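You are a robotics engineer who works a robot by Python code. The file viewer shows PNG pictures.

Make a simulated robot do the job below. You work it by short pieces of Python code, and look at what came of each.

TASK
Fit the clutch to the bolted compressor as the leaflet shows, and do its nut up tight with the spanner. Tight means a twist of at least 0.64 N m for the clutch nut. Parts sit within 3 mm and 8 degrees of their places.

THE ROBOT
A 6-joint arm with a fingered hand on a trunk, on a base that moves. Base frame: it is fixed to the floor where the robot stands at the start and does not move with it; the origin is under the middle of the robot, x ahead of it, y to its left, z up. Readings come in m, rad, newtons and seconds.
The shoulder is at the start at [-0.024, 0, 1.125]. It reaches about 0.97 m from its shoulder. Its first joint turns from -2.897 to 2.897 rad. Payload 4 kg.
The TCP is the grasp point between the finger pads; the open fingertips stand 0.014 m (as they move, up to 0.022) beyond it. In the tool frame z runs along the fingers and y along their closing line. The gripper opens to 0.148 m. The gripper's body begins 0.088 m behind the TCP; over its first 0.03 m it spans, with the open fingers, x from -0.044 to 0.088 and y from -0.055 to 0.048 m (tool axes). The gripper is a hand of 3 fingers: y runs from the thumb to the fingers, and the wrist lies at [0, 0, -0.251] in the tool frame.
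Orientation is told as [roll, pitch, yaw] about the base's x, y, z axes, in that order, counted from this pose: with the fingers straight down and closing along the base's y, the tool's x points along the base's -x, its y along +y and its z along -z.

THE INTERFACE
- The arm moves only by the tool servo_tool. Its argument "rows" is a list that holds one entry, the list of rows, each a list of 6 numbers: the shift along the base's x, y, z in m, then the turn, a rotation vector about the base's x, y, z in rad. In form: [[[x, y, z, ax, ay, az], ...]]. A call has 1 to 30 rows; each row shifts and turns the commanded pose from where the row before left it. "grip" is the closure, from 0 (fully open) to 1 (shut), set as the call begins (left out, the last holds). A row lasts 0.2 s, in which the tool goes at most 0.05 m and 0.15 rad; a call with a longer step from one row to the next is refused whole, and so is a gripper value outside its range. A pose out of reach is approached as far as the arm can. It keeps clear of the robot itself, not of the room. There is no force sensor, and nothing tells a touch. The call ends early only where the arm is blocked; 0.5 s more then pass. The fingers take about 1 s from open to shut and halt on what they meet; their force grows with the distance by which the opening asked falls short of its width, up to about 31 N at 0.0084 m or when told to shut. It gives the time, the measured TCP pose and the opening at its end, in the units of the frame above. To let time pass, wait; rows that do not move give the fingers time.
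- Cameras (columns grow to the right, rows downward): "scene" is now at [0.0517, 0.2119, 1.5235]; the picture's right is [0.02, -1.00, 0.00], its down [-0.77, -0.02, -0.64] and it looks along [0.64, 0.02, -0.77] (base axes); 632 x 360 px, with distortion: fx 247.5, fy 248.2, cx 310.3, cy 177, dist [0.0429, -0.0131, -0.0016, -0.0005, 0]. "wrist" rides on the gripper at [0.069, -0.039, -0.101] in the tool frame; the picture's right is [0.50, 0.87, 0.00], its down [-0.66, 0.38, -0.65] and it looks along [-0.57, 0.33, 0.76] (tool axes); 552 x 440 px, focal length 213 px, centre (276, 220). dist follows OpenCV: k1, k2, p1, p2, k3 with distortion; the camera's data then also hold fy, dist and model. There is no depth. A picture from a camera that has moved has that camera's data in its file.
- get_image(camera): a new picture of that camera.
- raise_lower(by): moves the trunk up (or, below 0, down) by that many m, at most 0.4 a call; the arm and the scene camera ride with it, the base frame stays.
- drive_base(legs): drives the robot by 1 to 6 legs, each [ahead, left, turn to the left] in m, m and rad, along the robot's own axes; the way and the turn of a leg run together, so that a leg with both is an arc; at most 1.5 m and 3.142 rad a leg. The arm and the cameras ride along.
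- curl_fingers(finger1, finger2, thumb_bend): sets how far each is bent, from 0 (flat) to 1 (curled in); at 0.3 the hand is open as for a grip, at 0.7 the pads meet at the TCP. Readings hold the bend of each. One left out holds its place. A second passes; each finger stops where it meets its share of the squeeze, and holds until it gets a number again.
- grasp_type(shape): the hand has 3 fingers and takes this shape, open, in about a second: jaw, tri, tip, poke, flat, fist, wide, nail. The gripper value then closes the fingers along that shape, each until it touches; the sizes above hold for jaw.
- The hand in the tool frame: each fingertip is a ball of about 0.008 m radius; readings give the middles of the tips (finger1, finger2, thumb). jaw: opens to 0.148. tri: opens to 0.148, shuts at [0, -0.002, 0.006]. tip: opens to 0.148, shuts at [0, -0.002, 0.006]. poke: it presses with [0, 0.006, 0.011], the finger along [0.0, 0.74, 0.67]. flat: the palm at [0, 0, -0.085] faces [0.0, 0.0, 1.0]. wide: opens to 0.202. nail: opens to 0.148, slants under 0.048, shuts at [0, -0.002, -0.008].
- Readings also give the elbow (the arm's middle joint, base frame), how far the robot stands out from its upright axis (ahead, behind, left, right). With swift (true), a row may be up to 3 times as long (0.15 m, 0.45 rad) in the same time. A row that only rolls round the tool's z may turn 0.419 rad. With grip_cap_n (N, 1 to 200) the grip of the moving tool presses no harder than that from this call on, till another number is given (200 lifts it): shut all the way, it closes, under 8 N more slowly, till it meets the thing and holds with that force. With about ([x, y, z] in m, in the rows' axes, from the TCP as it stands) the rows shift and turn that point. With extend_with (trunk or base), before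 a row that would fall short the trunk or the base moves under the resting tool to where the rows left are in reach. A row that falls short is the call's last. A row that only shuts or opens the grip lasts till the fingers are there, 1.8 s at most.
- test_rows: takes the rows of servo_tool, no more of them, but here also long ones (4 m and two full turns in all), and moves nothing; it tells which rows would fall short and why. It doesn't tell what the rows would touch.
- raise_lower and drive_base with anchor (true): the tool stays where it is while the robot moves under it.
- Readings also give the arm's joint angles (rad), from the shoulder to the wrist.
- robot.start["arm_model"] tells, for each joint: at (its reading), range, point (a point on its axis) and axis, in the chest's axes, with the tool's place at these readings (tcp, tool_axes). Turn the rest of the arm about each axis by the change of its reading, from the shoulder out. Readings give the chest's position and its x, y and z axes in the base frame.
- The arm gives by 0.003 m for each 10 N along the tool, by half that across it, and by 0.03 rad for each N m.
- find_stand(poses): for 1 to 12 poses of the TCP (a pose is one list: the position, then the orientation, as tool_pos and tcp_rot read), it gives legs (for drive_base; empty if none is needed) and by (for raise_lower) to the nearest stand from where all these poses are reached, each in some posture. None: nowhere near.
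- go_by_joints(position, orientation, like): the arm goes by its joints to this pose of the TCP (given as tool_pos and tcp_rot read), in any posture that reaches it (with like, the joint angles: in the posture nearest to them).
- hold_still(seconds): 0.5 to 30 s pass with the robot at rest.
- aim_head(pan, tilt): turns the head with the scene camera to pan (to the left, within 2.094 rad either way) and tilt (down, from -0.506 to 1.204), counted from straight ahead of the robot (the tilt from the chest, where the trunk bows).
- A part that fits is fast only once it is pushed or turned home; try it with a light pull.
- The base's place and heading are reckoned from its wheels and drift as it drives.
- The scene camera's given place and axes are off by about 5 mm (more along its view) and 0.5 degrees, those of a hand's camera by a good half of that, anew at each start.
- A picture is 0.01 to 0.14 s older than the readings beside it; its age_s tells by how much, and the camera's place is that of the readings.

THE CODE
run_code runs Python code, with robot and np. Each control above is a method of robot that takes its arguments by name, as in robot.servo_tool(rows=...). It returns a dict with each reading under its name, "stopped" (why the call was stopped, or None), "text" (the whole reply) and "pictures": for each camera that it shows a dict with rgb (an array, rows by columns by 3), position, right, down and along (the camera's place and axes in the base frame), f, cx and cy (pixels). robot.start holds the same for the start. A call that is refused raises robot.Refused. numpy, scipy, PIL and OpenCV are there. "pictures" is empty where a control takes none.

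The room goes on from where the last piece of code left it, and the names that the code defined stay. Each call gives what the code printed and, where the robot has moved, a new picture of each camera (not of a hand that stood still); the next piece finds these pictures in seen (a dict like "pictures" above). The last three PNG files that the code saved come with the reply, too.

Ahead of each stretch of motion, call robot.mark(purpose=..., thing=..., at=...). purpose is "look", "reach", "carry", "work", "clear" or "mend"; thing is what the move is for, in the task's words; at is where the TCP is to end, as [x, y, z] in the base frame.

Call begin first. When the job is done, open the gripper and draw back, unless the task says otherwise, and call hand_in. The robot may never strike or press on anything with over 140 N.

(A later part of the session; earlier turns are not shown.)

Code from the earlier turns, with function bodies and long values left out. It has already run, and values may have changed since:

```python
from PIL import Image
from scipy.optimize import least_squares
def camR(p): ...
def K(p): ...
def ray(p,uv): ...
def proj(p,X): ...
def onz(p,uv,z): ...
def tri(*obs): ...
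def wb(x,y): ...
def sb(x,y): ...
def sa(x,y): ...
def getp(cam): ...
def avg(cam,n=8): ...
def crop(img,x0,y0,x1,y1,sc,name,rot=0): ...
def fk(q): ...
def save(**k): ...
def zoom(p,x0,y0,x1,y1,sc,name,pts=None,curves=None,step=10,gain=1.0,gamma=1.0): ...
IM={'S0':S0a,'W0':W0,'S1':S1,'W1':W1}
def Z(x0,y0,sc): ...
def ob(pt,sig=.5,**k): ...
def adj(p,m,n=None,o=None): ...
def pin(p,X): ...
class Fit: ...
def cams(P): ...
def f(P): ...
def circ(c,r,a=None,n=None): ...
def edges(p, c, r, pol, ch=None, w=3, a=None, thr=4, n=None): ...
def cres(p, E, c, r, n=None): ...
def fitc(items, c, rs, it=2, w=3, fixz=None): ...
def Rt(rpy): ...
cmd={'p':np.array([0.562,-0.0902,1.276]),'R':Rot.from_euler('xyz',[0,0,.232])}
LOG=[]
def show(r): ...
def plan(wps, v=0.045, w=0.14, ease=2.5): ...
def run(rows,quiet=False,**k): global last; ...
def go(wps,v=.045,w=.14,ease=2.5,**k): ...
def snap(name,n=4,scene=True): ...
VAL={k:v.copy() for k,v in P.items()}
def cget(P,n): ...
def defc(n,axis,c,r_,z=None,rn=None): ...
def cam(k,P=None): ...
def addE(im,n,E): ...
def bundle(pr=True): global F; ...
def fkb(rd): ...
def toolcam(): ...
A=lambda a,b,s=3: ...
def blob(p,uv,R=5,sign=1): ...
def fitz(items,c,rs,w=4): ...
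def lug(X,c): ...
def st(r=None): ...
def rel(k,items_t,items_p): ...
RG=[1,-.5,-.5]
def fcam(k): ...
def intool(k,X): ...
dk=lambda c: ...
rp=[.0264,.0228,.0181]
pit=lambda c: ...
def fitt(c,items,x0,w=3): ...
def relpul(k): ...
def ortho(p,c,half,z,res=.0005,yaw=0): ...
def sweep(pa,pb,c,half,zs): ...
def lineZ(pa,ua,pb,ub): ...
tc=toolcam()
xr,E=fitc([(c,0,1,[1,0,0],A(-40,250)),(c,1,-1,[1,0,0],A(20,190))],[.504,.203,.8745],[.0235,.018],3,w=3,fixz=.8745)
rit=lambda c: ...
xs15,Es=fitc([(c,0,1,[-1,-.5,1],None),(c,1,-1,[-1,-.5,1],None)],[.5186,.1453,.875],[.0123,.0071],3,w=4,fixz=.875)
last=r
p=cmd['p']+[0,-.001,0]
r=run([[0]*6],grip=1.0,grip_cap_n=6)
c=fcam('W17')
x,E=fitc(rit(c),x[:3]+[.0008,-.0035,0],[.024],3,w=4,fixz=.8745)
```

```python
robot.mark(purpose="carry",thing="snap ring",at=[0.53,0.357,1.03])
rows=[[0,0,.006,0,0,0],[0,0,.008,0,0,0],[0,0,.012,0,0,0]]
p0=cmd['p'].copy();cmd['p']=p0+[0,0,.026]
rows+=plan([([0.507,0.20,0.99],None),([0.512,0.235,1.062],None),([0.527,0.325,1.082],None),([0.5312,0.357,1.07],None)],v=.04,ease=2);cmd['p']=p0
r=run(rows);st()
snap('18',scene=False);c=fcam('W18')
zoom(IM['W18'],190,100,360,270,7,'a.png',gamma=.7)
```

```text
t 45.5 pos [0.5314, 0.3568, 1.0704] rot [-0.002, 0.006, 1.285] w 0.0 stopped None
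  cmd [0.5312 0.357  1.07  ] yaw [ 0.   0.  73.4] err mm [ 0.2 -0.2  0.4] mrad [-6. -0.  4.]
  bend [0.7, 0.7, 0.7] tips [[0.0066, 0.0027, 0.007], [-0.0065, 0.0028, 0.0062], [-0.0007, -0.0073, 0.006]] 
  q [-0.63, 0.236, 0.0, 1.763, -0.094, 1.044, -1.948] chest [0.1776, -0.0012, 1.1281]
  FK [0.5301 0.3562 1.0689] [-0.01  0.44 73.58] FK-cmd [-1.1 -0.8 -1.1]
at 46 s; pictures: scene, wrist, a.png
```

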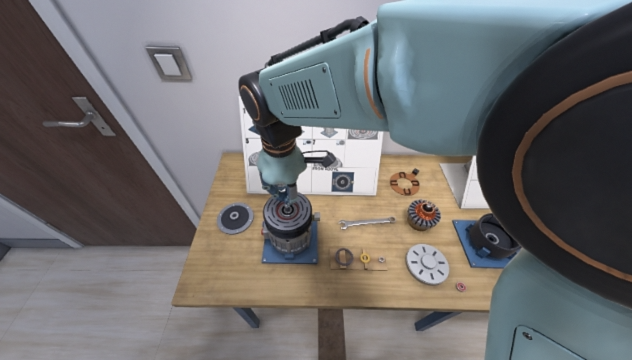

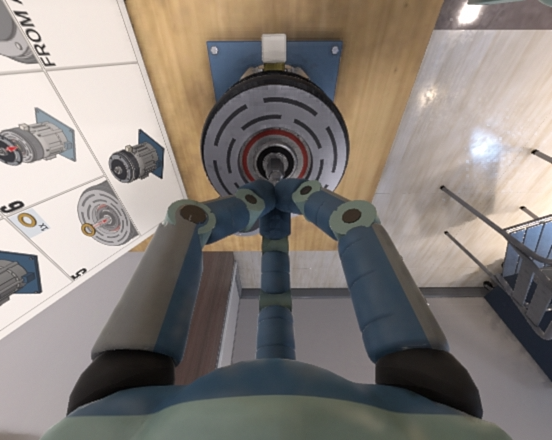

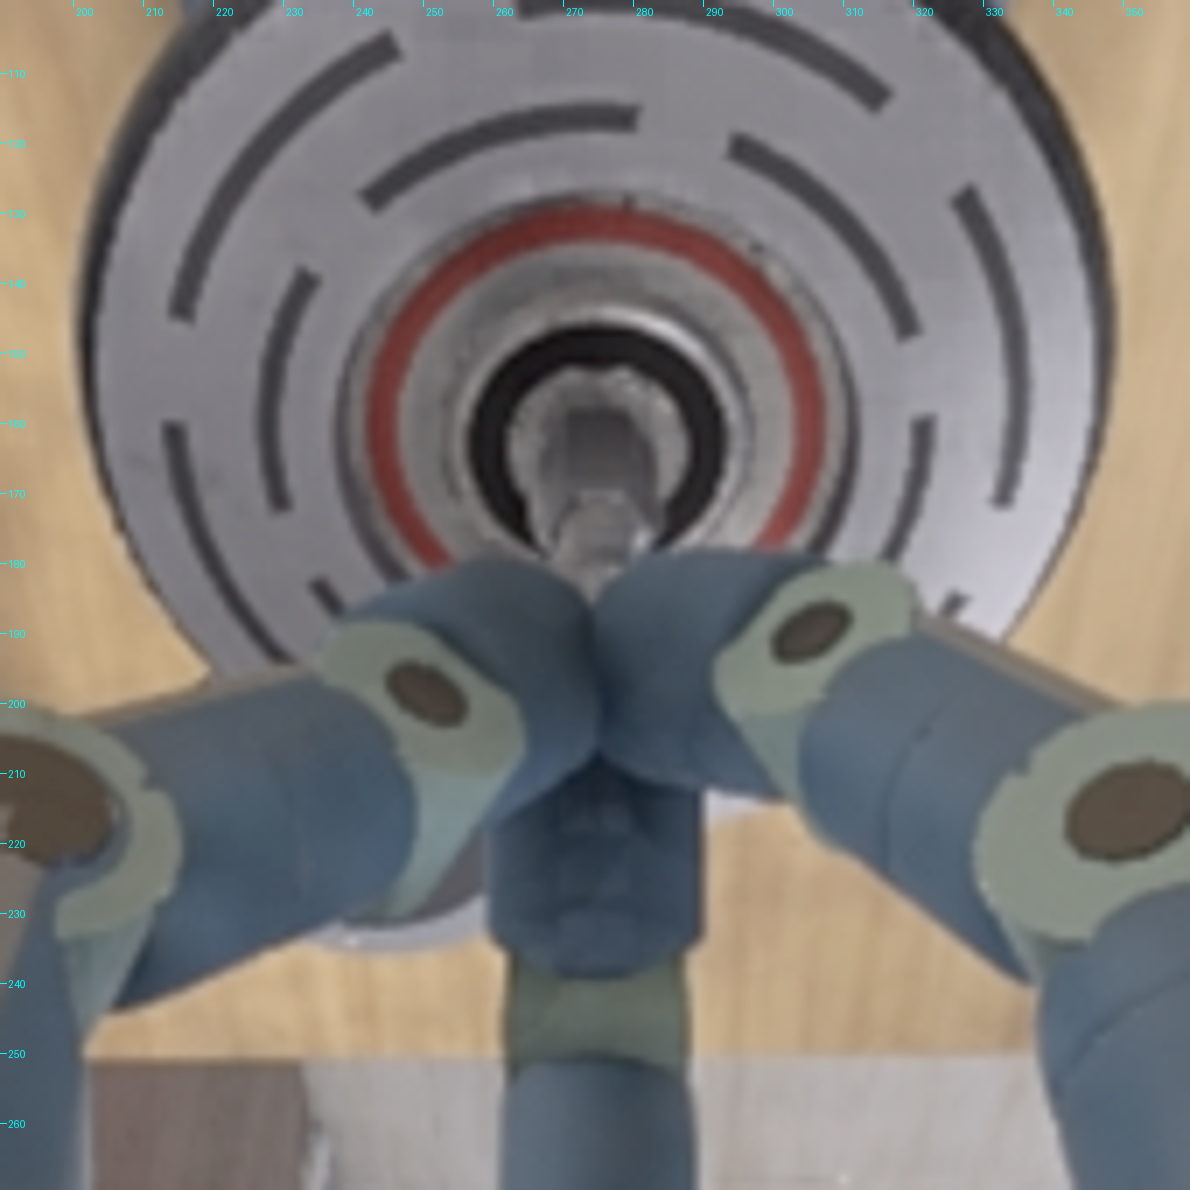

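```python
IM['S18']=avg('scene',3)
cs=adj(IM['S18'],VAL['mS'])
im=[ortho(c_,[.515,.16],.09,.874,.0003,13.4) for c_ in(cam('S1'),cs)]
Image.fromarray(np.hstack(im).clip(0,255).astype(np.uint8)).save('a.png')
c=fcam('W18');a18,_=fitz([(c,0,1,None,A(-150,0,4))],[.53,.357,1.0122],[VAL['r_darkO'][0]],w=3)
b18,_=fitz([(c,0,-1,RG,A(-200,50)),(c,1,1,RG,A(-200,50))],[.53,.357,1.010],rp,w=3)
for k in('W16','W17'):print(IM[k]['rd']['fingertips'],IM[k]['rd']['width'])
for p_,R_,rd in LOG:
    t=np.array(rd['fingertips']);print(rd['shape'],rd['width'],np.linalg.norm(t[:,:2],axis=1).mean().round(4),(np.linalg.norm(t[:,:2],axis=1).mean()-rd['width']/2).round(4),t[:,2].mean().round(4))
zoom(IM['W17'],215,150,335,250,10,'b.png',gamma=.5)
```

```text
fitz [0.5292 0.3573 1.008 ] [38] 0.011
fitz [0.5297 0.3558 1.0096] [84, 84] 0.098
[[0.0344, 0.0193, 0.0063], [-0.0337, 0.0187, 0.0062], [-0.0003, -0.0388, 0.0061]] 0.0616
[[0.0239, 0.0136, 0.0047], [-0.025, 0.0137, 0.0056], [-0.0001, -0.0286, 0.0055]] 0.0441
jaw 0.1191 0.0683 0.0087 0.006
jaw 0.1191 0.0683 0.0087 0.006
jaw 0.0893 0.0527 0.008 0.0061
jaw 0.0882 0.052 0.0079 0.0064
jaw 0.0882 0.0514 0.0073 0.0062
jaw 0.0883 0.0514 0.0073 0.0062
jaw 0.0883 0.0514 0.0073 0.0062
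jaw 0.1329 0.0783 0.0119 0.006
jaw 0.1404 0.0777 0.0075 0.0059
jaw 0.1404 0.0777 0.0075 0.0059
jaw 0.1106 0.0643 0.009 0.0064
jaw 0.1106 0.0637 0.0084 0.0064
jaw 0.1105 0.0637 0.0085 0.0058
jaw 0.1106 0.0635 0.0082 0.0058
jaw 0.1103 0.0635 0.0084 0.0058
jaw 0.1102 0.0635 0.0084 0.0058
jaw 0.1101 0.0642 0.0092 0.0062
nail 0.1475 0.0816 0.0078 0.0061
nail 0.0569 0.0366 0.0081 -0.002
nail 0.0654 0.0408 0.0081 0.0017
nail 0.0654 0.0408 0.0081 0.0017
jaw 0.0606 0.0379 0.0076 0.0063
jaw 0.0616 0.0389 0.0081 0.0062
jaw 0.0441 0.0282 0.0062 0.0053
jaw 0.0 0.0072 0.0072 0.0064
at 46 s; pictures: a.png, b.png
```

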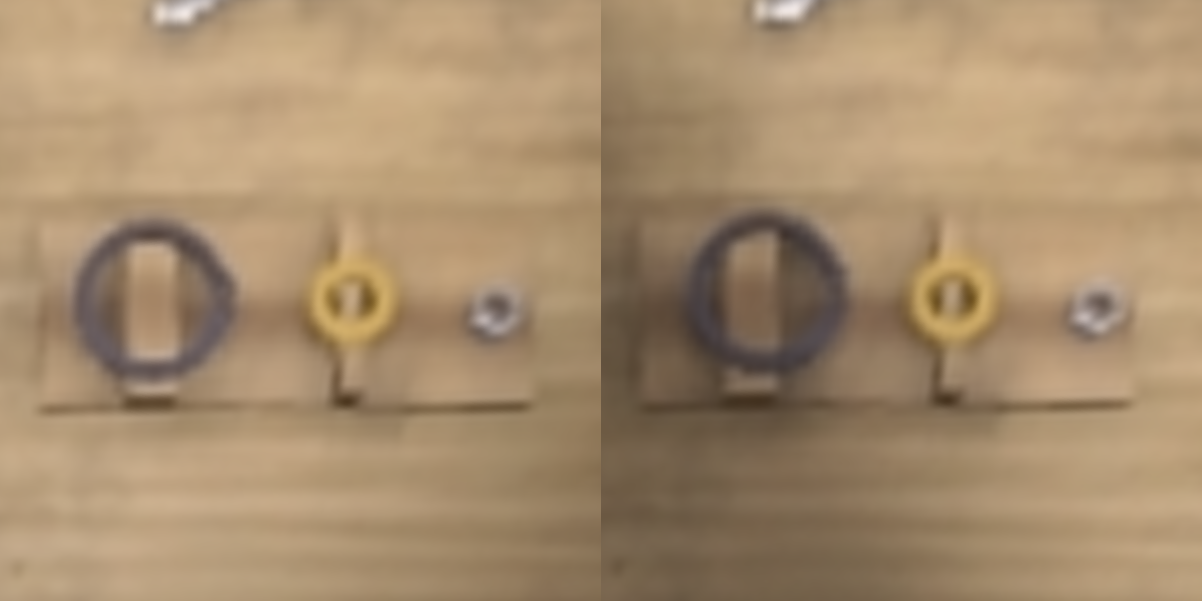

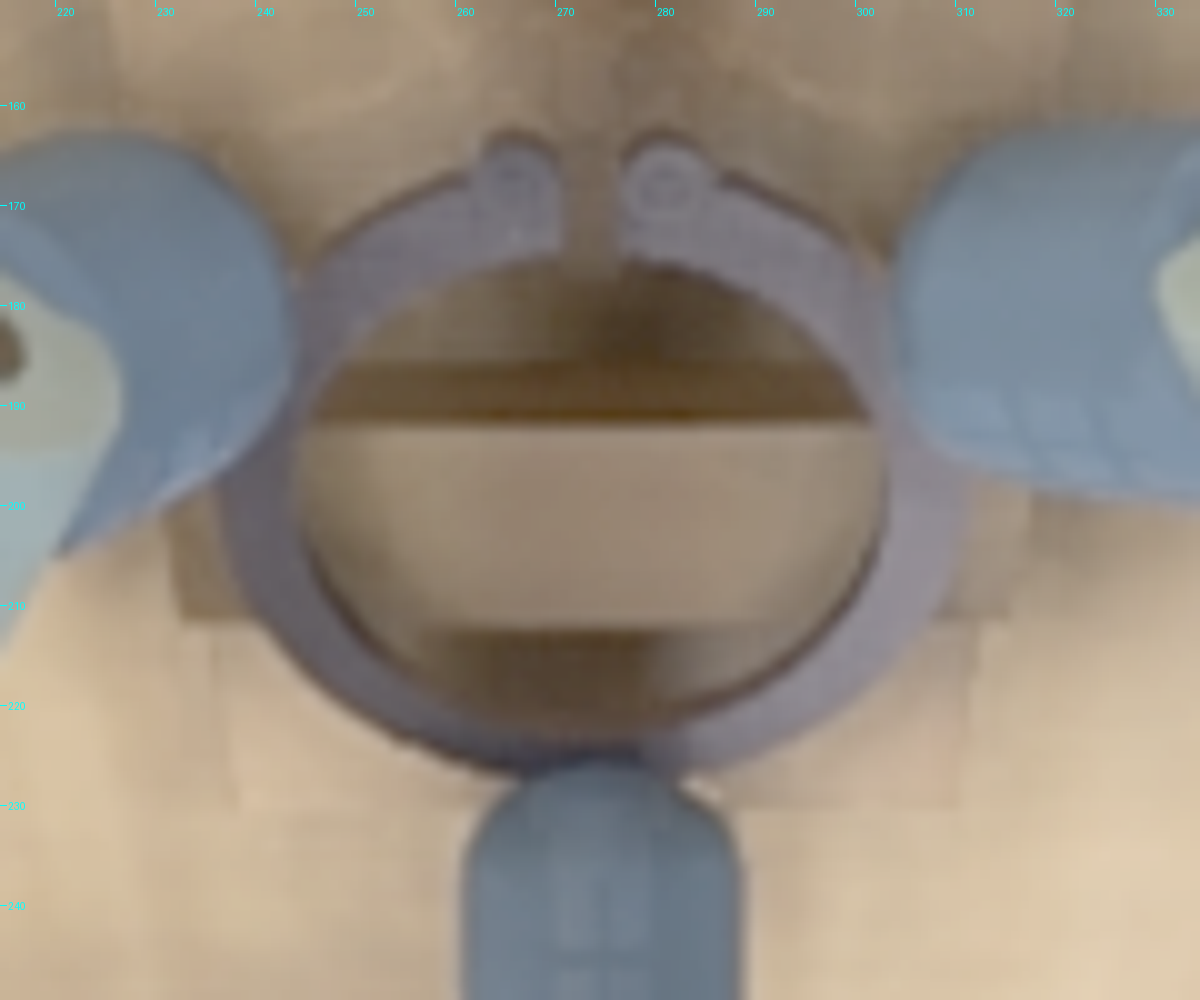

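```python
robot.mark(purpose="mend",thing="snap ring (grip anew, lower)",at=[0.508,0.2,0.878])
r=go([([0.527,0.32,1.075],None),([0.513,0.23,1.05],None),([0.510,0.200,0.98],None),([0.510,0.200,0.893],None)],v=.04,ease=2.5,grip=.6,grip_cap_n=200);st()
snap('19',scene=False);c=fcam('W19')
x,E=fitc(rit(c),[.5078,.2,.8745],[.0238],3,w=4,fixz=.8745);print('ring in tool',intool('W19',x[:3]))
zoom(IM['W19'],190,100,360,270,7,'a.png',curves=E,gamma=.8)
```

```text
t 48.0 pos [0.5087, 0.2004, 0.8923] rot [0.0, 0.004, 1.285] w 0.0589 stopped None
  cmd [0.51  0.2   0.893] yaw [ 0.   0.  73.4] err mm [-1.3  0.4 -0.7] mrad [-4.  1.  4.]
  bend [0.54, 0.54, 0.54] tips [[0.0326, 0.0195, 0.0066], [-0.0337, 0.0184, 0.0057], [0.0005, -0.0364, 0.0056]] 
  q [-0.344, 0.314, 0.0, 2.316, -0.124, 0.391, -2.168] chest [0.1777, -0.0014, 1.1281]
  FK [0.5085 0.1992 0.8904] [-0.05  0.17 73.72] FK-cmd [-1.5 -0.8 -2.6]
fit [0.5077 0.2001 0.8745 0.024 ] n [61] med 0.129
ring in tool [-0.0007  0.0011  0.0159]
at 48 s; pictures: scene, wrist, a.png
```

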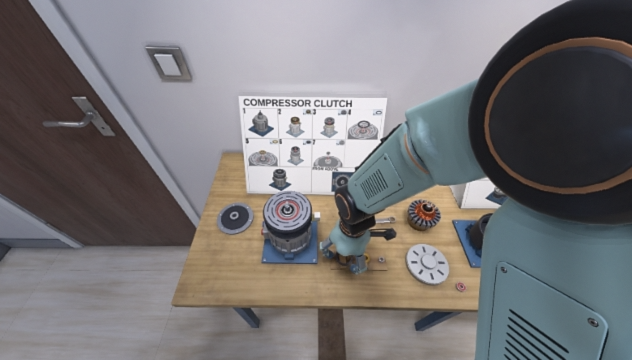

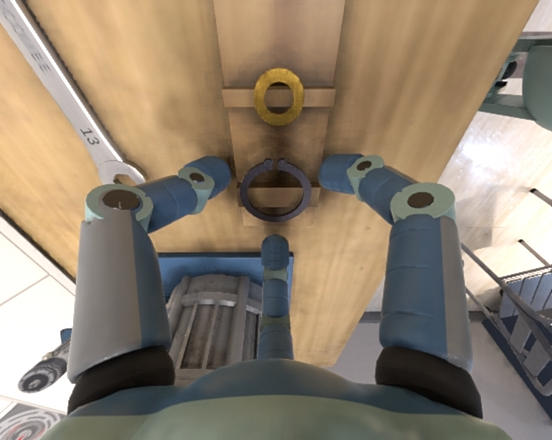

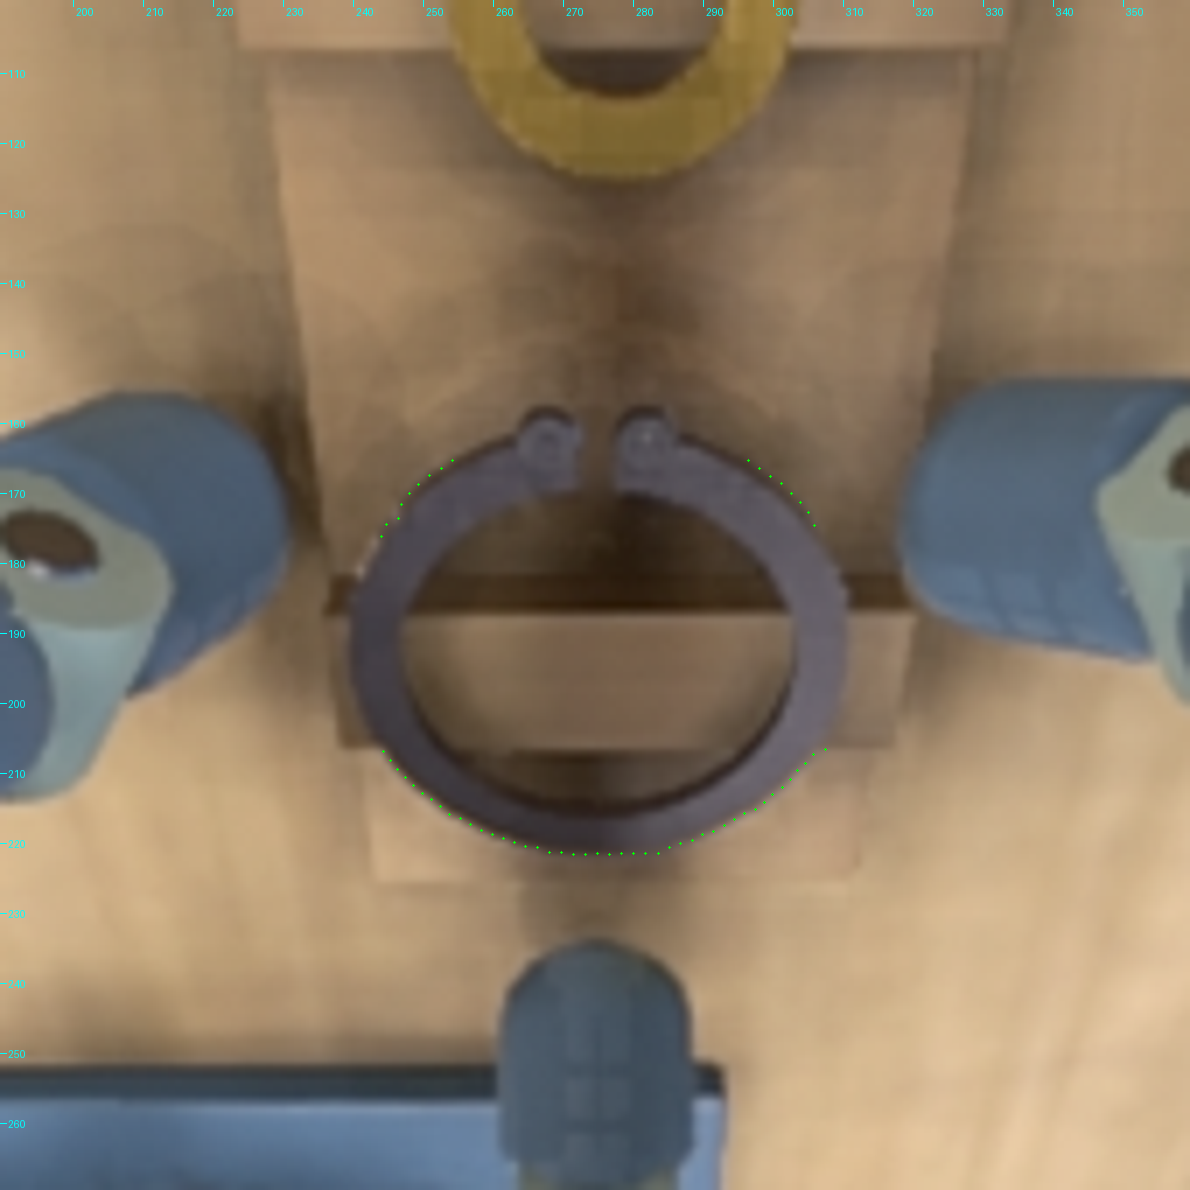

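```python
def ringtool(k,x0):
    c=fcam(k);E=edges(c,x0,.024,1,[1,0,0],3,np.r_[A(40,170),A(225,255),A(315,345)])
    x,E=fitz(rit(c),x0,[.024],w=4);t=intool(k,x);print('ring in tool',t);return x,t
p=cmd['p']+[-.0005,.0003,0]
r=go([([p[0],p[1],.8795],None)],v=.005,ease=1,quiet=True);st();print(r['fingertips'])
snap('20',scene=False);ringtool('W20',x[:3])
r=run([[0,0,-.0015,0,0,0]]*2,quiet=True);st();print(r['fingertips'])
snap('21',scene=False);ringtool('W21',x[:3]);
```

```text
FK [0.5071 0.1999 0.878 ] [-0.05  0.14 73.77] FK-cmd [-2.4 -0.4 -1.5]
[[0.0326, 0.0195, 0.0066], [-0.0337, 0.0184, 0.0057], [0.0005, -0.0364, 0.0056]]
fitz [0.5074 0.2001 0.8745] [48] 0.099
ring in tool [-0.0003 -0.0002  0.0035]
  FK [0.5072 0.2003 0.8767] [ 0.11 -0.19 73.67] FK-cmd [-2.3 -0.   0.2]
[[0.0326, 0.0195, 0.0066], [-0.0319, 0.0189, 0.0045], [0.0005, -0.0364, 0.0056]]
fitz [0.507  0.1996 0.8743] [49] 0.108
ring in tool [ 0.0007 -0.      0.0023]
at 50 s; pictures: scene, wrist
```

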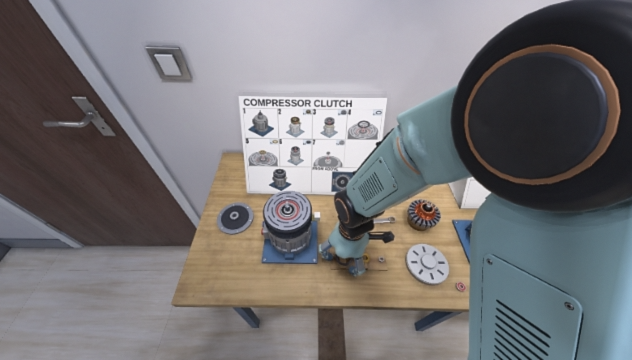

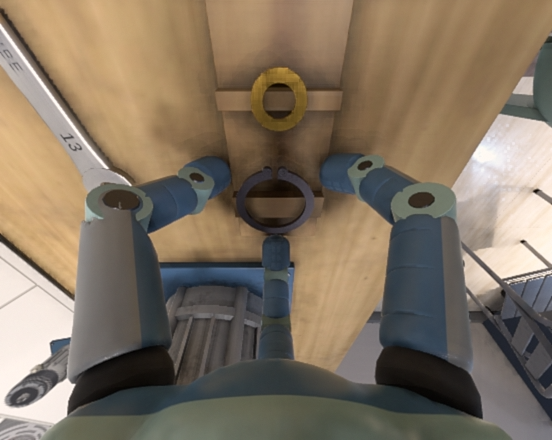

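```python
r=run([[0,0,.002,0,0,0]],quiet=True);st()
r=run([[0]*6],grip=1.0,grip_cap_n=7);st()
snap('22',scene=False);x22,t22=ringtool('W22',x[:3])
robot.mark(purpose="carry",thing="snap ring",at=[0.53,0.357,1.027])
r=run([[0,0,.005,0,0,0],[0,0,.008,0,0,0]]);p=st()
snap('23',scene=False);ringtool('W23',x22+[0,0,p[2]-fkb(IM['W22']['rd'])[0][2]]);
a=zoom(IM['W22'],215,150,335,250,5,'a.png',gamma=.6);b=zoom(IM['W23'],215,150,335,250,5,'a.png',gamma=.6)
Image.fromarray(np.hstack([a,b])).save('a.png')
```

```text
FK [0.5076 0.1997 0.878 ] [ 0.03 -0.12 73.7 ] FK-cmd [-1.9 -0.6 -0.5]
t 52.0 pos [0.5082, 0.2004, 0.8777] rot [-0.001, 0.002, 1.283] w 0.0418 stopped None
  cmd [0.5095 0.2003 0.8785] yaw [ 0.   0.  73.4] err mm [-1.3  0.1 -0.8] mrad [-2. -0.  2.]
  bend [0.58, 0.59, 0.59] tips [[0.0251, 0.0144, 0.006], [-0.0246, 0.0146, 0.0064], [-0.0004, -0.0282, 0.0063]] 
  q [-0.344, 0.349, 0.0, 2.318, -0.133, 0.353, -2.157] chest [0.1775, -0.0014, 1.1281]
  FK [0.5079 0.2    0.8776] [-0.05  0.07 73.67] FK-cmd [-1.6 -0.3 -0.9]
fitz [0.5067 0.1995 0.8748] [42] 0.19
ring in tool [0.0008 0.0011 0.0028]
t 53.0 pos [0.5088, 0.2001, 0.8917] rot [-0.001, 0.002, 1.287] w 0.0423 stopped None
  cmd [0.5095 0.2003 0.8915] yaw [ 0.   0.  73.4] err mm [-0.7 -0.2  0.2] mrad [-2. -0.  6.]
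  bend [0.58, 0.59, 0.59] tips [[0.0251, 0.0144, 0.006], [-0.0246, 0.0146, 0.0064], [-0.0004, -0.0282, 0.0063]] 
  q [-0.344, 0.314, 0.0, 2.32, -0.126, 0.387, -2.166] chest [0.1777, -0.0013, 1.1281]
  FK [0.5075 0.1986 0.8898] [-0.07  0.18 73.72] FK-cmd [-2.  -1.7 -1.7]
fitz [0.5059 0.1998 0.8851] [38] 0.115
ring in tool [-0.0007  0.0019  0.0046]
at 53 s; pictures: scene, wrist, a.png
```

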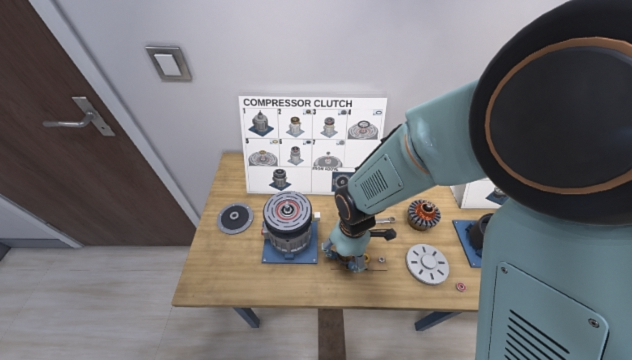

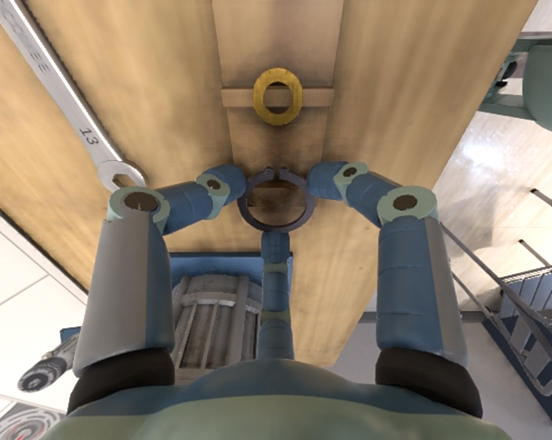

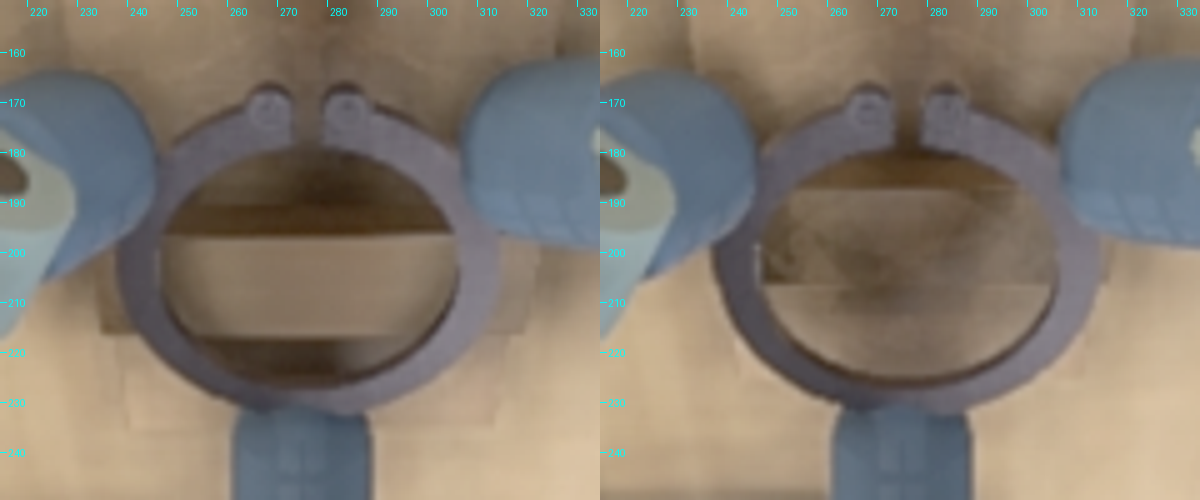

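```python
r=go([([0.508,0.20,0.99],None),([0.513,0.235,1.06],None),([0.527,0.32,1.08],None),([0.532,0.357,1.066],None),([0.532,0.357,1.038],None)],v=.035,ease=2.5);p=st()
snap('24',scene=False);c=fcam('W24')
b24,Eb=fitz([(c,0,-1,RG,A(-130,-20)),(c,1,1,RG,A(-130,-20))],[.53,.357,1.010],rp,w=3)
zoom(IM['W24'],205,130,345,260,8,'a.png',gamma=.6,curves=Eb)
```

```text
t 55.9 pos [0.5311, 0.3575, 1.0389] rot [-0.003, 0.004, 1.285] w 0.0418 stopped None
  cmd [0.532 0.357 1.038] yaw [ 0.   0.  73.4] err mm [-0.9  0.5  0.9] mrad [-5. -2.  4.]
  bend [0.58, 0.59, 0.59] tips [[0.025, 0.0149, 0.0061], [-0.0246, 0.0146, 0.0064], [-0.0004, -0.0282, 0.0063]] 
  q [-0.627, 0.272, 0.0, 1.806, -0.098, 0.96, -1.944] chest [0.1776, -0.0013, 1.1281]
  FK [0.5299 0.3577 1.0383] [-0.1   0.16 73.67] FK-cmd [-2.1  0.7  0.3]
fitz [0.5298 0.3567 1.0103] [37, 37] 0.1
at 56 s; pictures: scene, wrist, a.png
```

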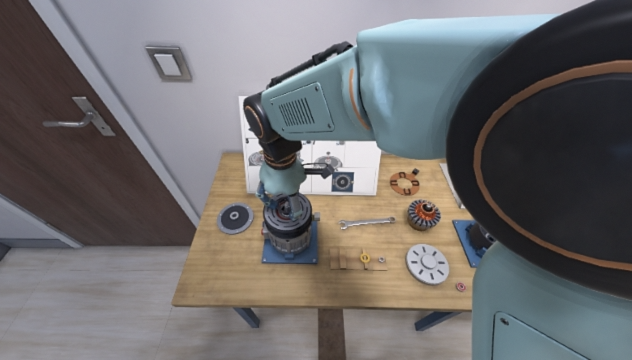

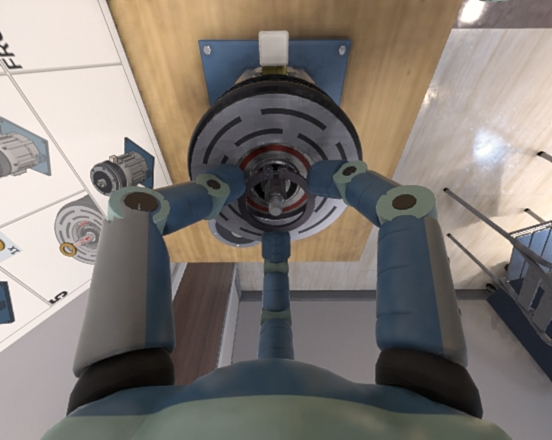

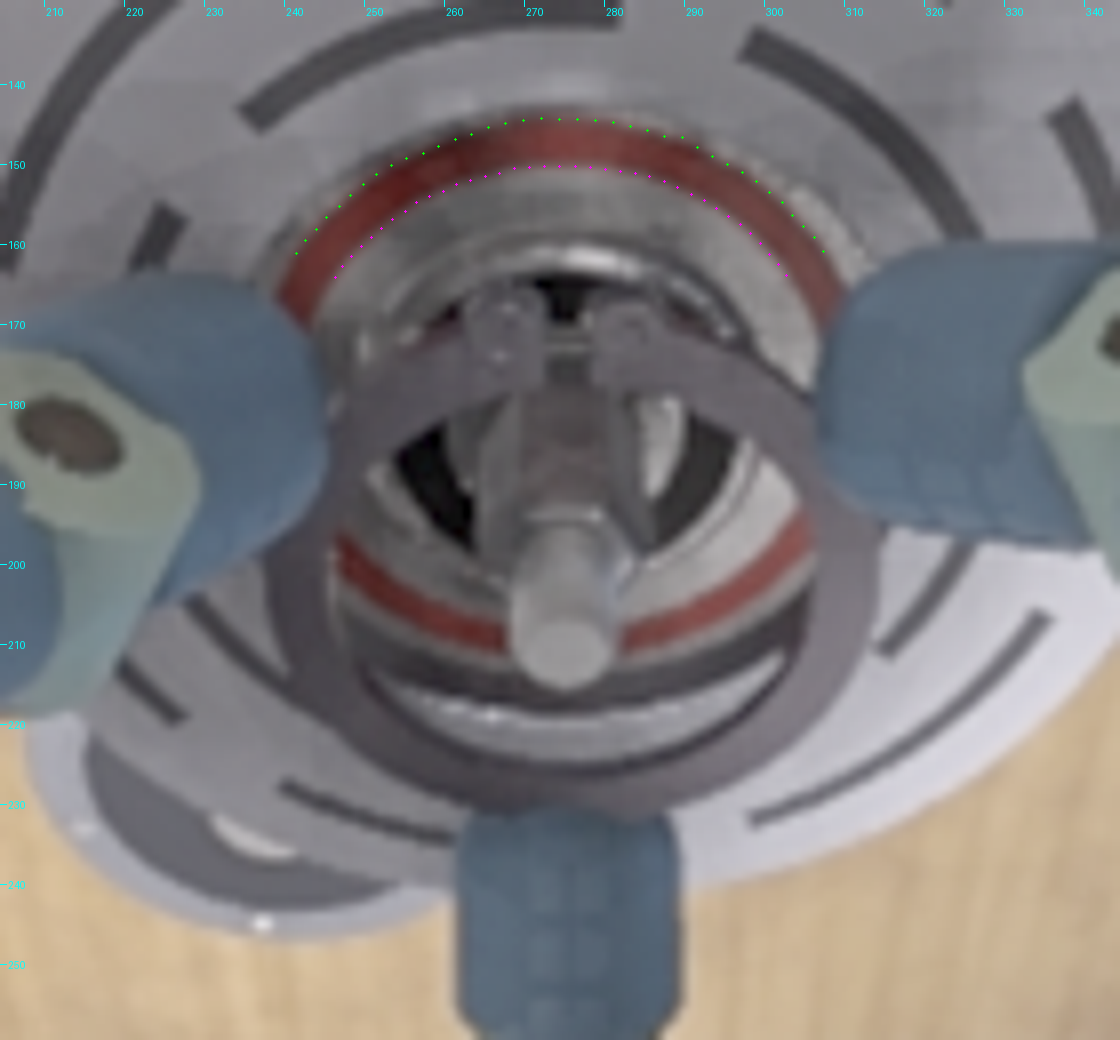

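```python
def ringfit(k,x0,z):
    c=fcam(k)
    Eo=edges(c,[*x0[:2],z],.0235,1,[1,0,0],2,np.r_[A(25,85),A(122,182)])
    Ei=edges(c,[*x0[:2],z],.018,-1,[1,0,0],2,np.r_[A(185,265),A(302,382)])
    Ef=edges(c,[*x0[:2],z-.002],.018,-1,[1,0,0],2,np.r_[A(30,175)])
    o=least_squares(lambda x:np.r_[cres(c,Eo,[*x[:2],z],x[2]),cres(c,Ei,[*x[:2],z],x[3]),cres(c,Ef,[*x[:2],z-x[4]],x[3])],[*x0[:2],.0235,.018,.002],x_scale=1e-3,loss='cauchy',f_scale=.3)
    t=intool(k,[*o.x[:2],z]);print(k,o.x,[len(Eo),len(Ei),len(Ef)],np.median(abs(o.fun)).round(2),'tool',t);return o.x,t,[Eo,Ei,Ef]
ringfit('W20',[.5074,.2004],.8745);_,t22,E=ringfit('W22',[.5067,.2],.8745)
p,e=fkb(IM['W24']['rd']);X=p+Rt(e)@t22;print('ring',X)
c=fcam('W24')
b24,Eb=fitz([(c,0,-1,RG,np.r_[A(-130,-20),A(45,85),A(122,160)]),(c,1,1,RG,np.r_[A(-130,-20),A(45,85),A(122,160)])],b24,rp,w=2)
a24,Ea=fitz([(c,0,1,None,np.r_[A(-82,-70,2),A(10,60),A(150,200)])],[*b24[:2],1.0125],[VAL['r_darkO'][0]],w=2)
print((b24-X)*1e3,(a24-X)*1e3)
zoom(IM['W24'],205,130,345,260,8,'a.png',gamma=.6,curves=Eb+Ea+[pin(c,circ(X,.0235)),pin(c,circ(X,.018))])
```

```text
W20 [0.5074 0.2005 0.0237 0.0183 0.002 ] [35, 15, 37] 0.11 tool [-0.0007 -0.0001  0.0035]
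W22 [0.5065 0.2004 0.0236 0.0177 0.0013] [36, 15, 29] 0.13 tool [0.     0.0015 0.0031]
ring [0.5285 0.3581 1.0352]
fitz [0.5298 0.3564 1.011 ] [63, 64] 0.1
fitz [0.5297 0.357  1.012 ] [34] 0.093
[  1.3164  -1.6383 -24.1288] [  1.1625  -1.0811 -23.2107]
at 56 s; pictures: a.png
```

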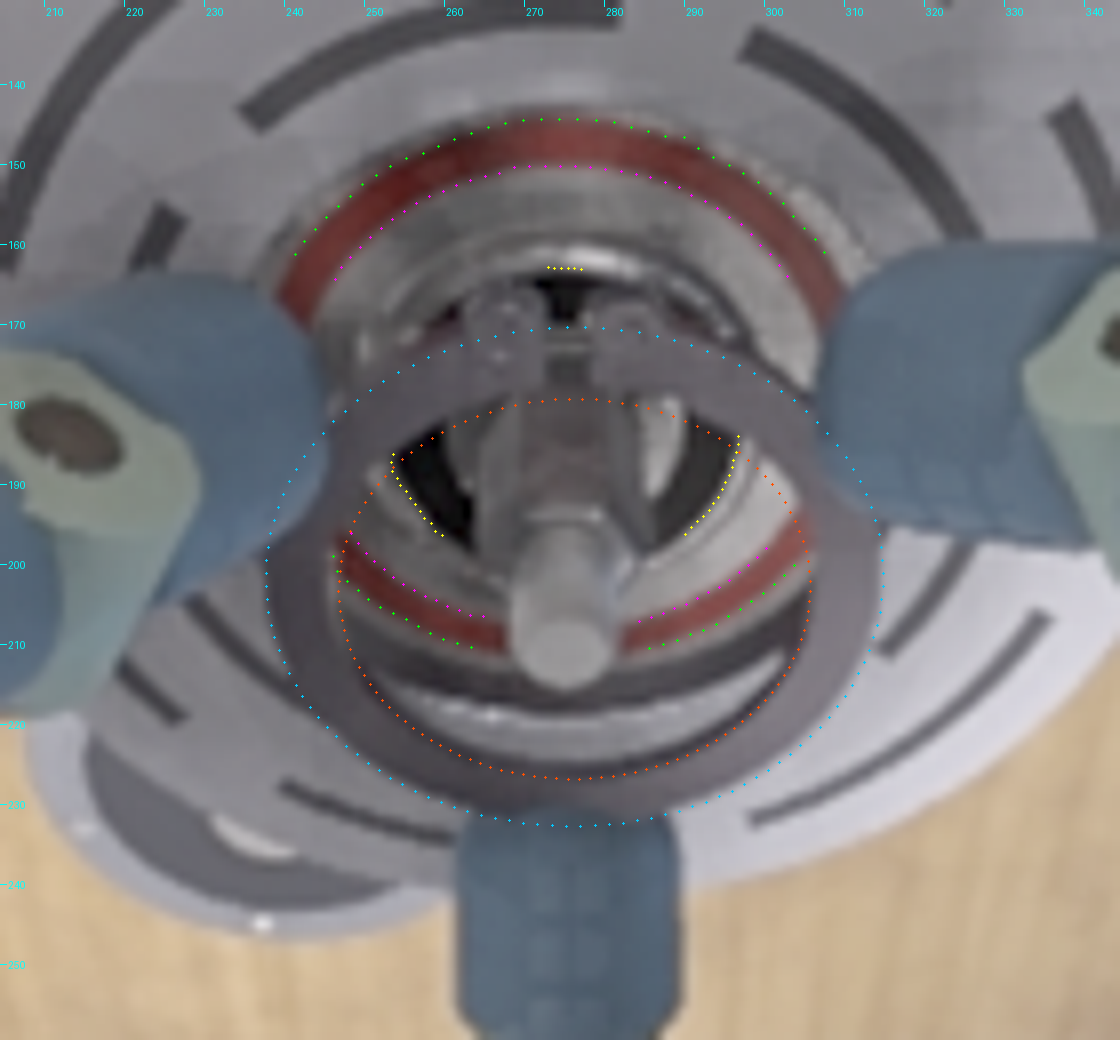

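```python
r=run([[.0012,-.0012,-.004,0,0,0],[0,0,-.005,0,0,0],[0,0,-.0025,0,0,0]],quiet=True);st();print(r['fingertips'])
snap('25',scene=False)
def ringoff(k):
    p,e=fkb(IM[k]['rd']);X=p+Rt(e)@t22;c=fcam(k)
    b,Eb=fitz([(c,0,-1,RG,np.r_[A(-115,-35),A(45,85),A(122,160)]),(c,1,1,RG,np.r_[A(-115,-35),A(45,85),A(122,160)])],b24,rp,w=2)
    a,Ea=fitz([(c,0,1,None,np.r_[A(-82,-70,2),A(-10,60),A(150,215)])],[*b[:2],1.0122],[VAL['r_darkO'][0]],w=2)
    print((b-X)*1e3,(a-X)*1e3)
    zoom(IM[k],205,130,345,260,8,'a.png',gamma=.6,curves=Eb+Ea+[pin(c,circ(X,.0235)),pin(c,circ(X,.018))])
ringoff('W25')
```

```text
FK [0.5313 0.3557 1.0277] [-0.21  0.09 73.68] FK-cmd [-1.9 -0.1  1.2]
[[0.0251, 0.0141, 0.007], [-0.0246, 0.014, 0.0065], [-0.0004, -0.0282, 0.0063]]
fitz [0.5303 0.3559 1.0107] [49, 53] 0.1
fitz [0.53   0.3567 1.0115] [52] 0.075
[  0.4247  -0.18   -13.8178] [  0.175    0.587  -13.0225]
at 57 s; pictures: scene, wrist, a.png
```

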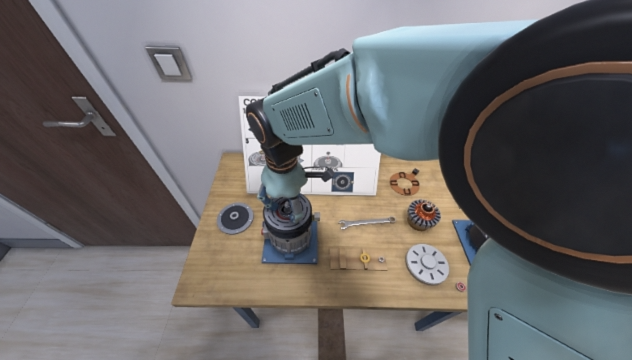

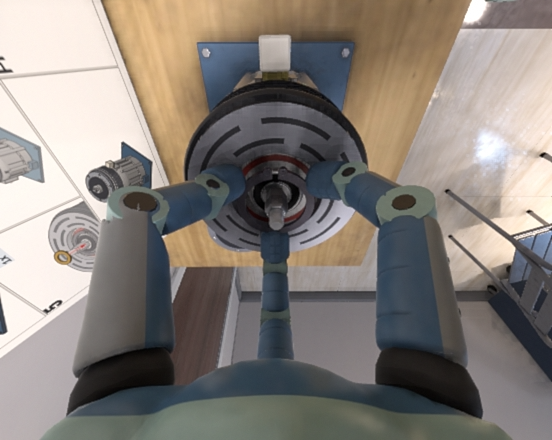

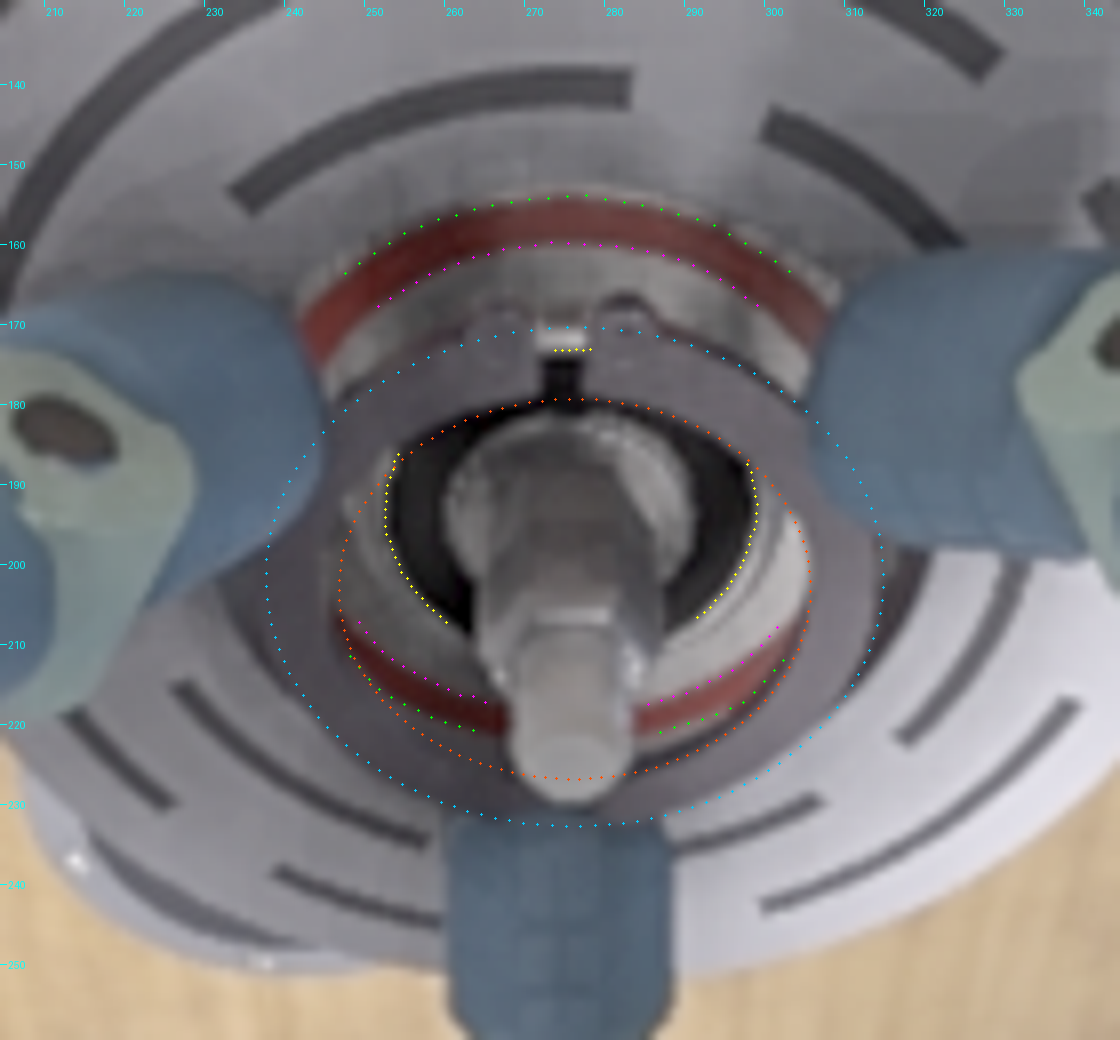

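```python
robot.mark(purpose="clear",thing="snap ring",at=[0.531,0.356,1.028])
r=run([[0]*6],grip=.62);st()
snap('26',scene=False)
zoom(IM['W26'],215,140,335,245,9,'a.png',gamma=.6)
```

```text
t 58.2 pos [0.5308, 0.3558, 1.0281] rot [-0.002, 0.001, 1.284] w 0.0575 stopped None
  cmd [0.5332 0.3558 1.0265] yaw [ 0.   0.  73.4] err mm [-2.4  0.   1.6] mrad [-2. -2.  3.]
  bend [0.55, 0.55, 0.55] tips [[0.0305, 0.0172, 0.0053], [-0.0308, 0.0173, 0.0056], [0.0, -0.036, 0.0065]] 
  q [-0.62, 0.284, 0.0, 1.822, -0.098, 0.93, -1.948] chest [0.1775, -0.0015, 1.1281]
  FK [0.5311 0.3557 1.0276] [-0.08  0.05 73.64] FK-cmd [-2.1 -0.1  1.1]
at 58 s; pictures: scene, wrist, a.png
```

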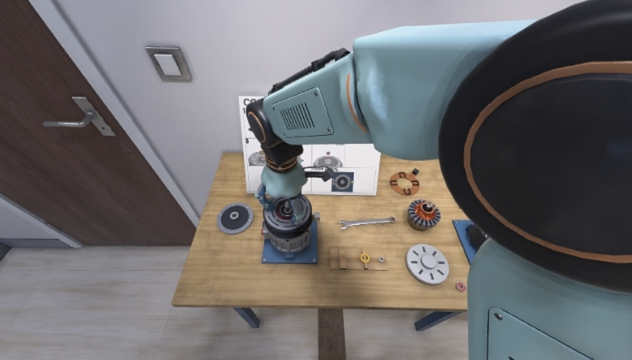

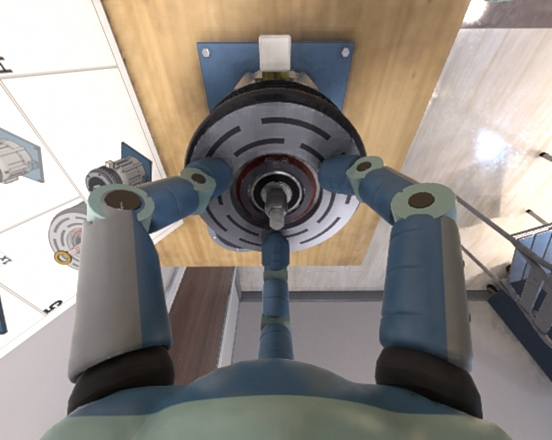

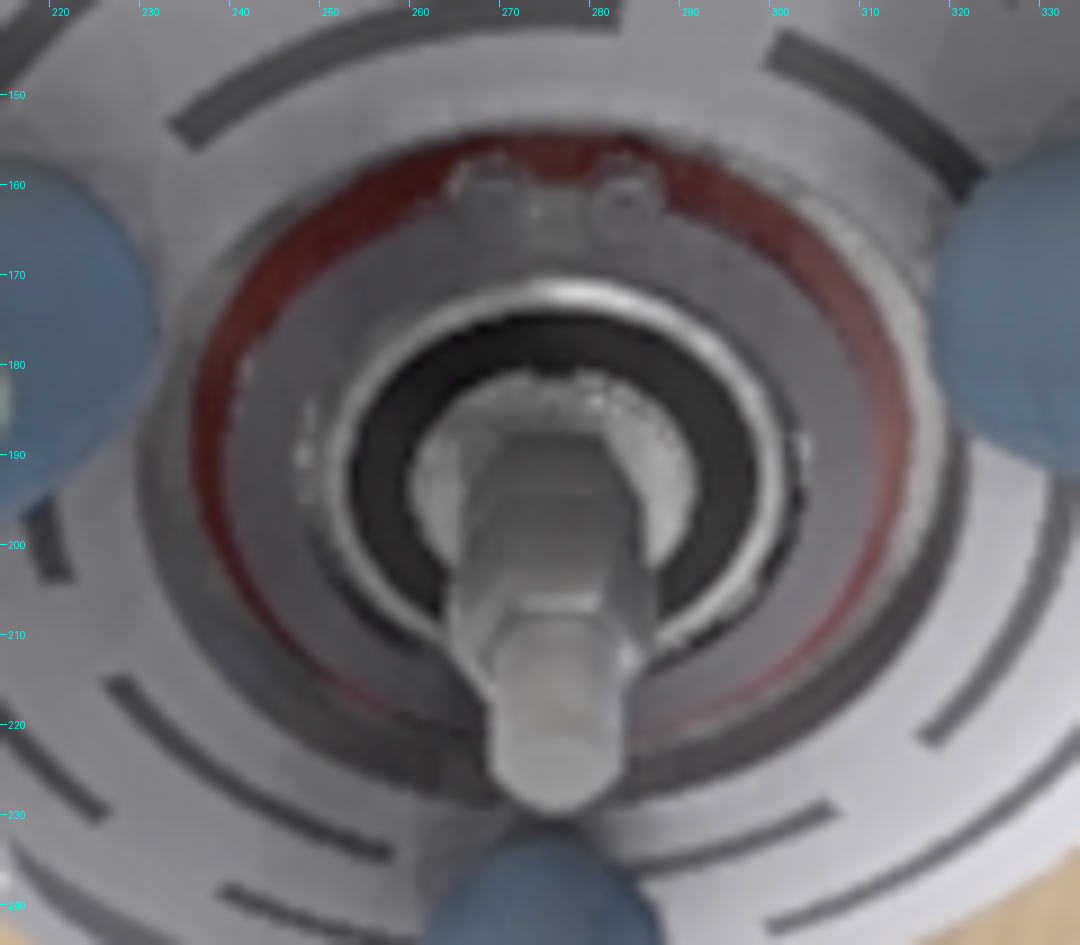

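```python
def ringseat(k):
    c=fcam(k)
    b,Eb=fitz([(c,0,-1,RG,np.r_[A(-140,-15),A(0,40),A(170,210)])],[.5301,.356,1.0105],rp,w=2)
    a,Ea=fitz([(c,0,1,None,np.r_[A(-10,70),A(135,350)])],[.53,.3567,1.012],[VAL['r_darkO'][0]],w=2)
    g,Eg=fitz([(c,0,1,RG,np.r_[A(-50,65),A(140,260)])],[*a[:2],1.0125],[.0236],w=2)
    print('ring-nose',(g-a)*1e3,'bearing-nose',(b-a)*1e3)
    zoom(IM[k],215,140,335,245,9,'a.png',gamma=.6,curves=Eb+Ea+Eg+[pin(c,circ([*a[:2],a[2]],.0236,A(0,360,8)))])
    return a
ringseat('W26');
```

```text
fitz [0.5302 0.356  1.0107] [70] 0.19
fitz [0.5297 0.357  1.011 ] [99] 0.099
fitz [0.5301 0.3561 1.0123] [71] 0.121
ring-nose [ 0.3916 -0.8992  1.2647] bearing-nose [ 0.488  -1.0145 -0.3402]
at 58 s; pictures: a.png
```

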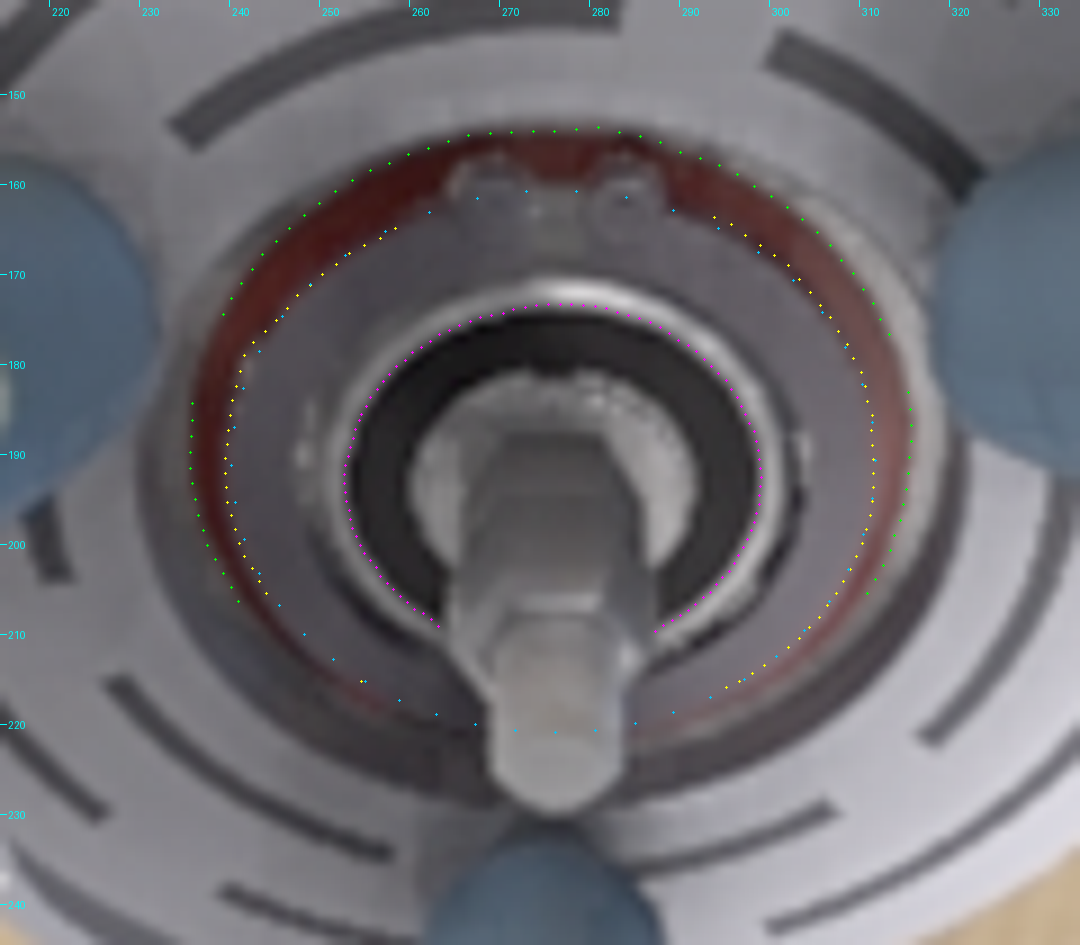

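```python
robot.mark(purpose="work",thing="snap ring (press home)",at=[0.53,0.356,1.024])
r=run([[-.001,.0003,.003,0,0,0],[0,0,0,0,0,0]],grip=.815,grip_cap_n=200);st()
r=run([[0,0,-.004,0,0,0]]*3);st()
snap('27',scene=False)
zoom(IM['W27'],215,140,335,245,9,'a.png',gamma=.6)
```

```text
t 59.1 pos [0.5314, 0.3556, 1.0302] rot [-0.002, 0.001, 1.284] w 0.0303 stopped None
  cmd [0.5322 0.3561 1.0295] yaw [ 0.   0.  73.4] err mm [-0.8 -0.5  0.7] mrad [-2. -2.  3.]
  bend [0.62, 0.62, 0.63] tips [[0.0191, 0.011, 0.0054], [-0.0196, 0.0108, 0.0054], [0.0003, -0.0215, 0.0062]] 
  q [-0.621, 0.281, 0.0, 1.822, -0.099, 0.934, -1.946] chest [0.1777, -0.0013, 1.1281]
  FK [0.5308 0.3555 1.029 ] [-0.11  0.13 73.59] FK-cmd [-1.4 -0.6 -0.5]
t 60.2 pos [0.5292, 0.3564, 1.0243] rot [0.0, -0.002, 1.284] w 0.0298 stopped None
  cmd [0.5322 0.3561 1.0175] yaw [ 0.   0.  73.4] err mm [-3.   0.3  6.8] mrad [ 2. -1.  3.]
  bend [0.64, 0.63, 0.62] tips [[0.0177, 0.0099, 0.005], [-0.018, 0.01, 0.0058], [0.0003, -0.0215, 0.0062]] 
  q [-0.62, 0.29, 0.0, 1.826, -0.094, 0.92, -1.95] chest [0.1775, -0.0014, 1.1298]
  FK [0.5303 0.3569 1.0257] [ 0.09 -0.08 73.66] FK-cmd [-1.9  0.8  8.2]
at 60 s; pictures: scene, wrist, a.png
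```

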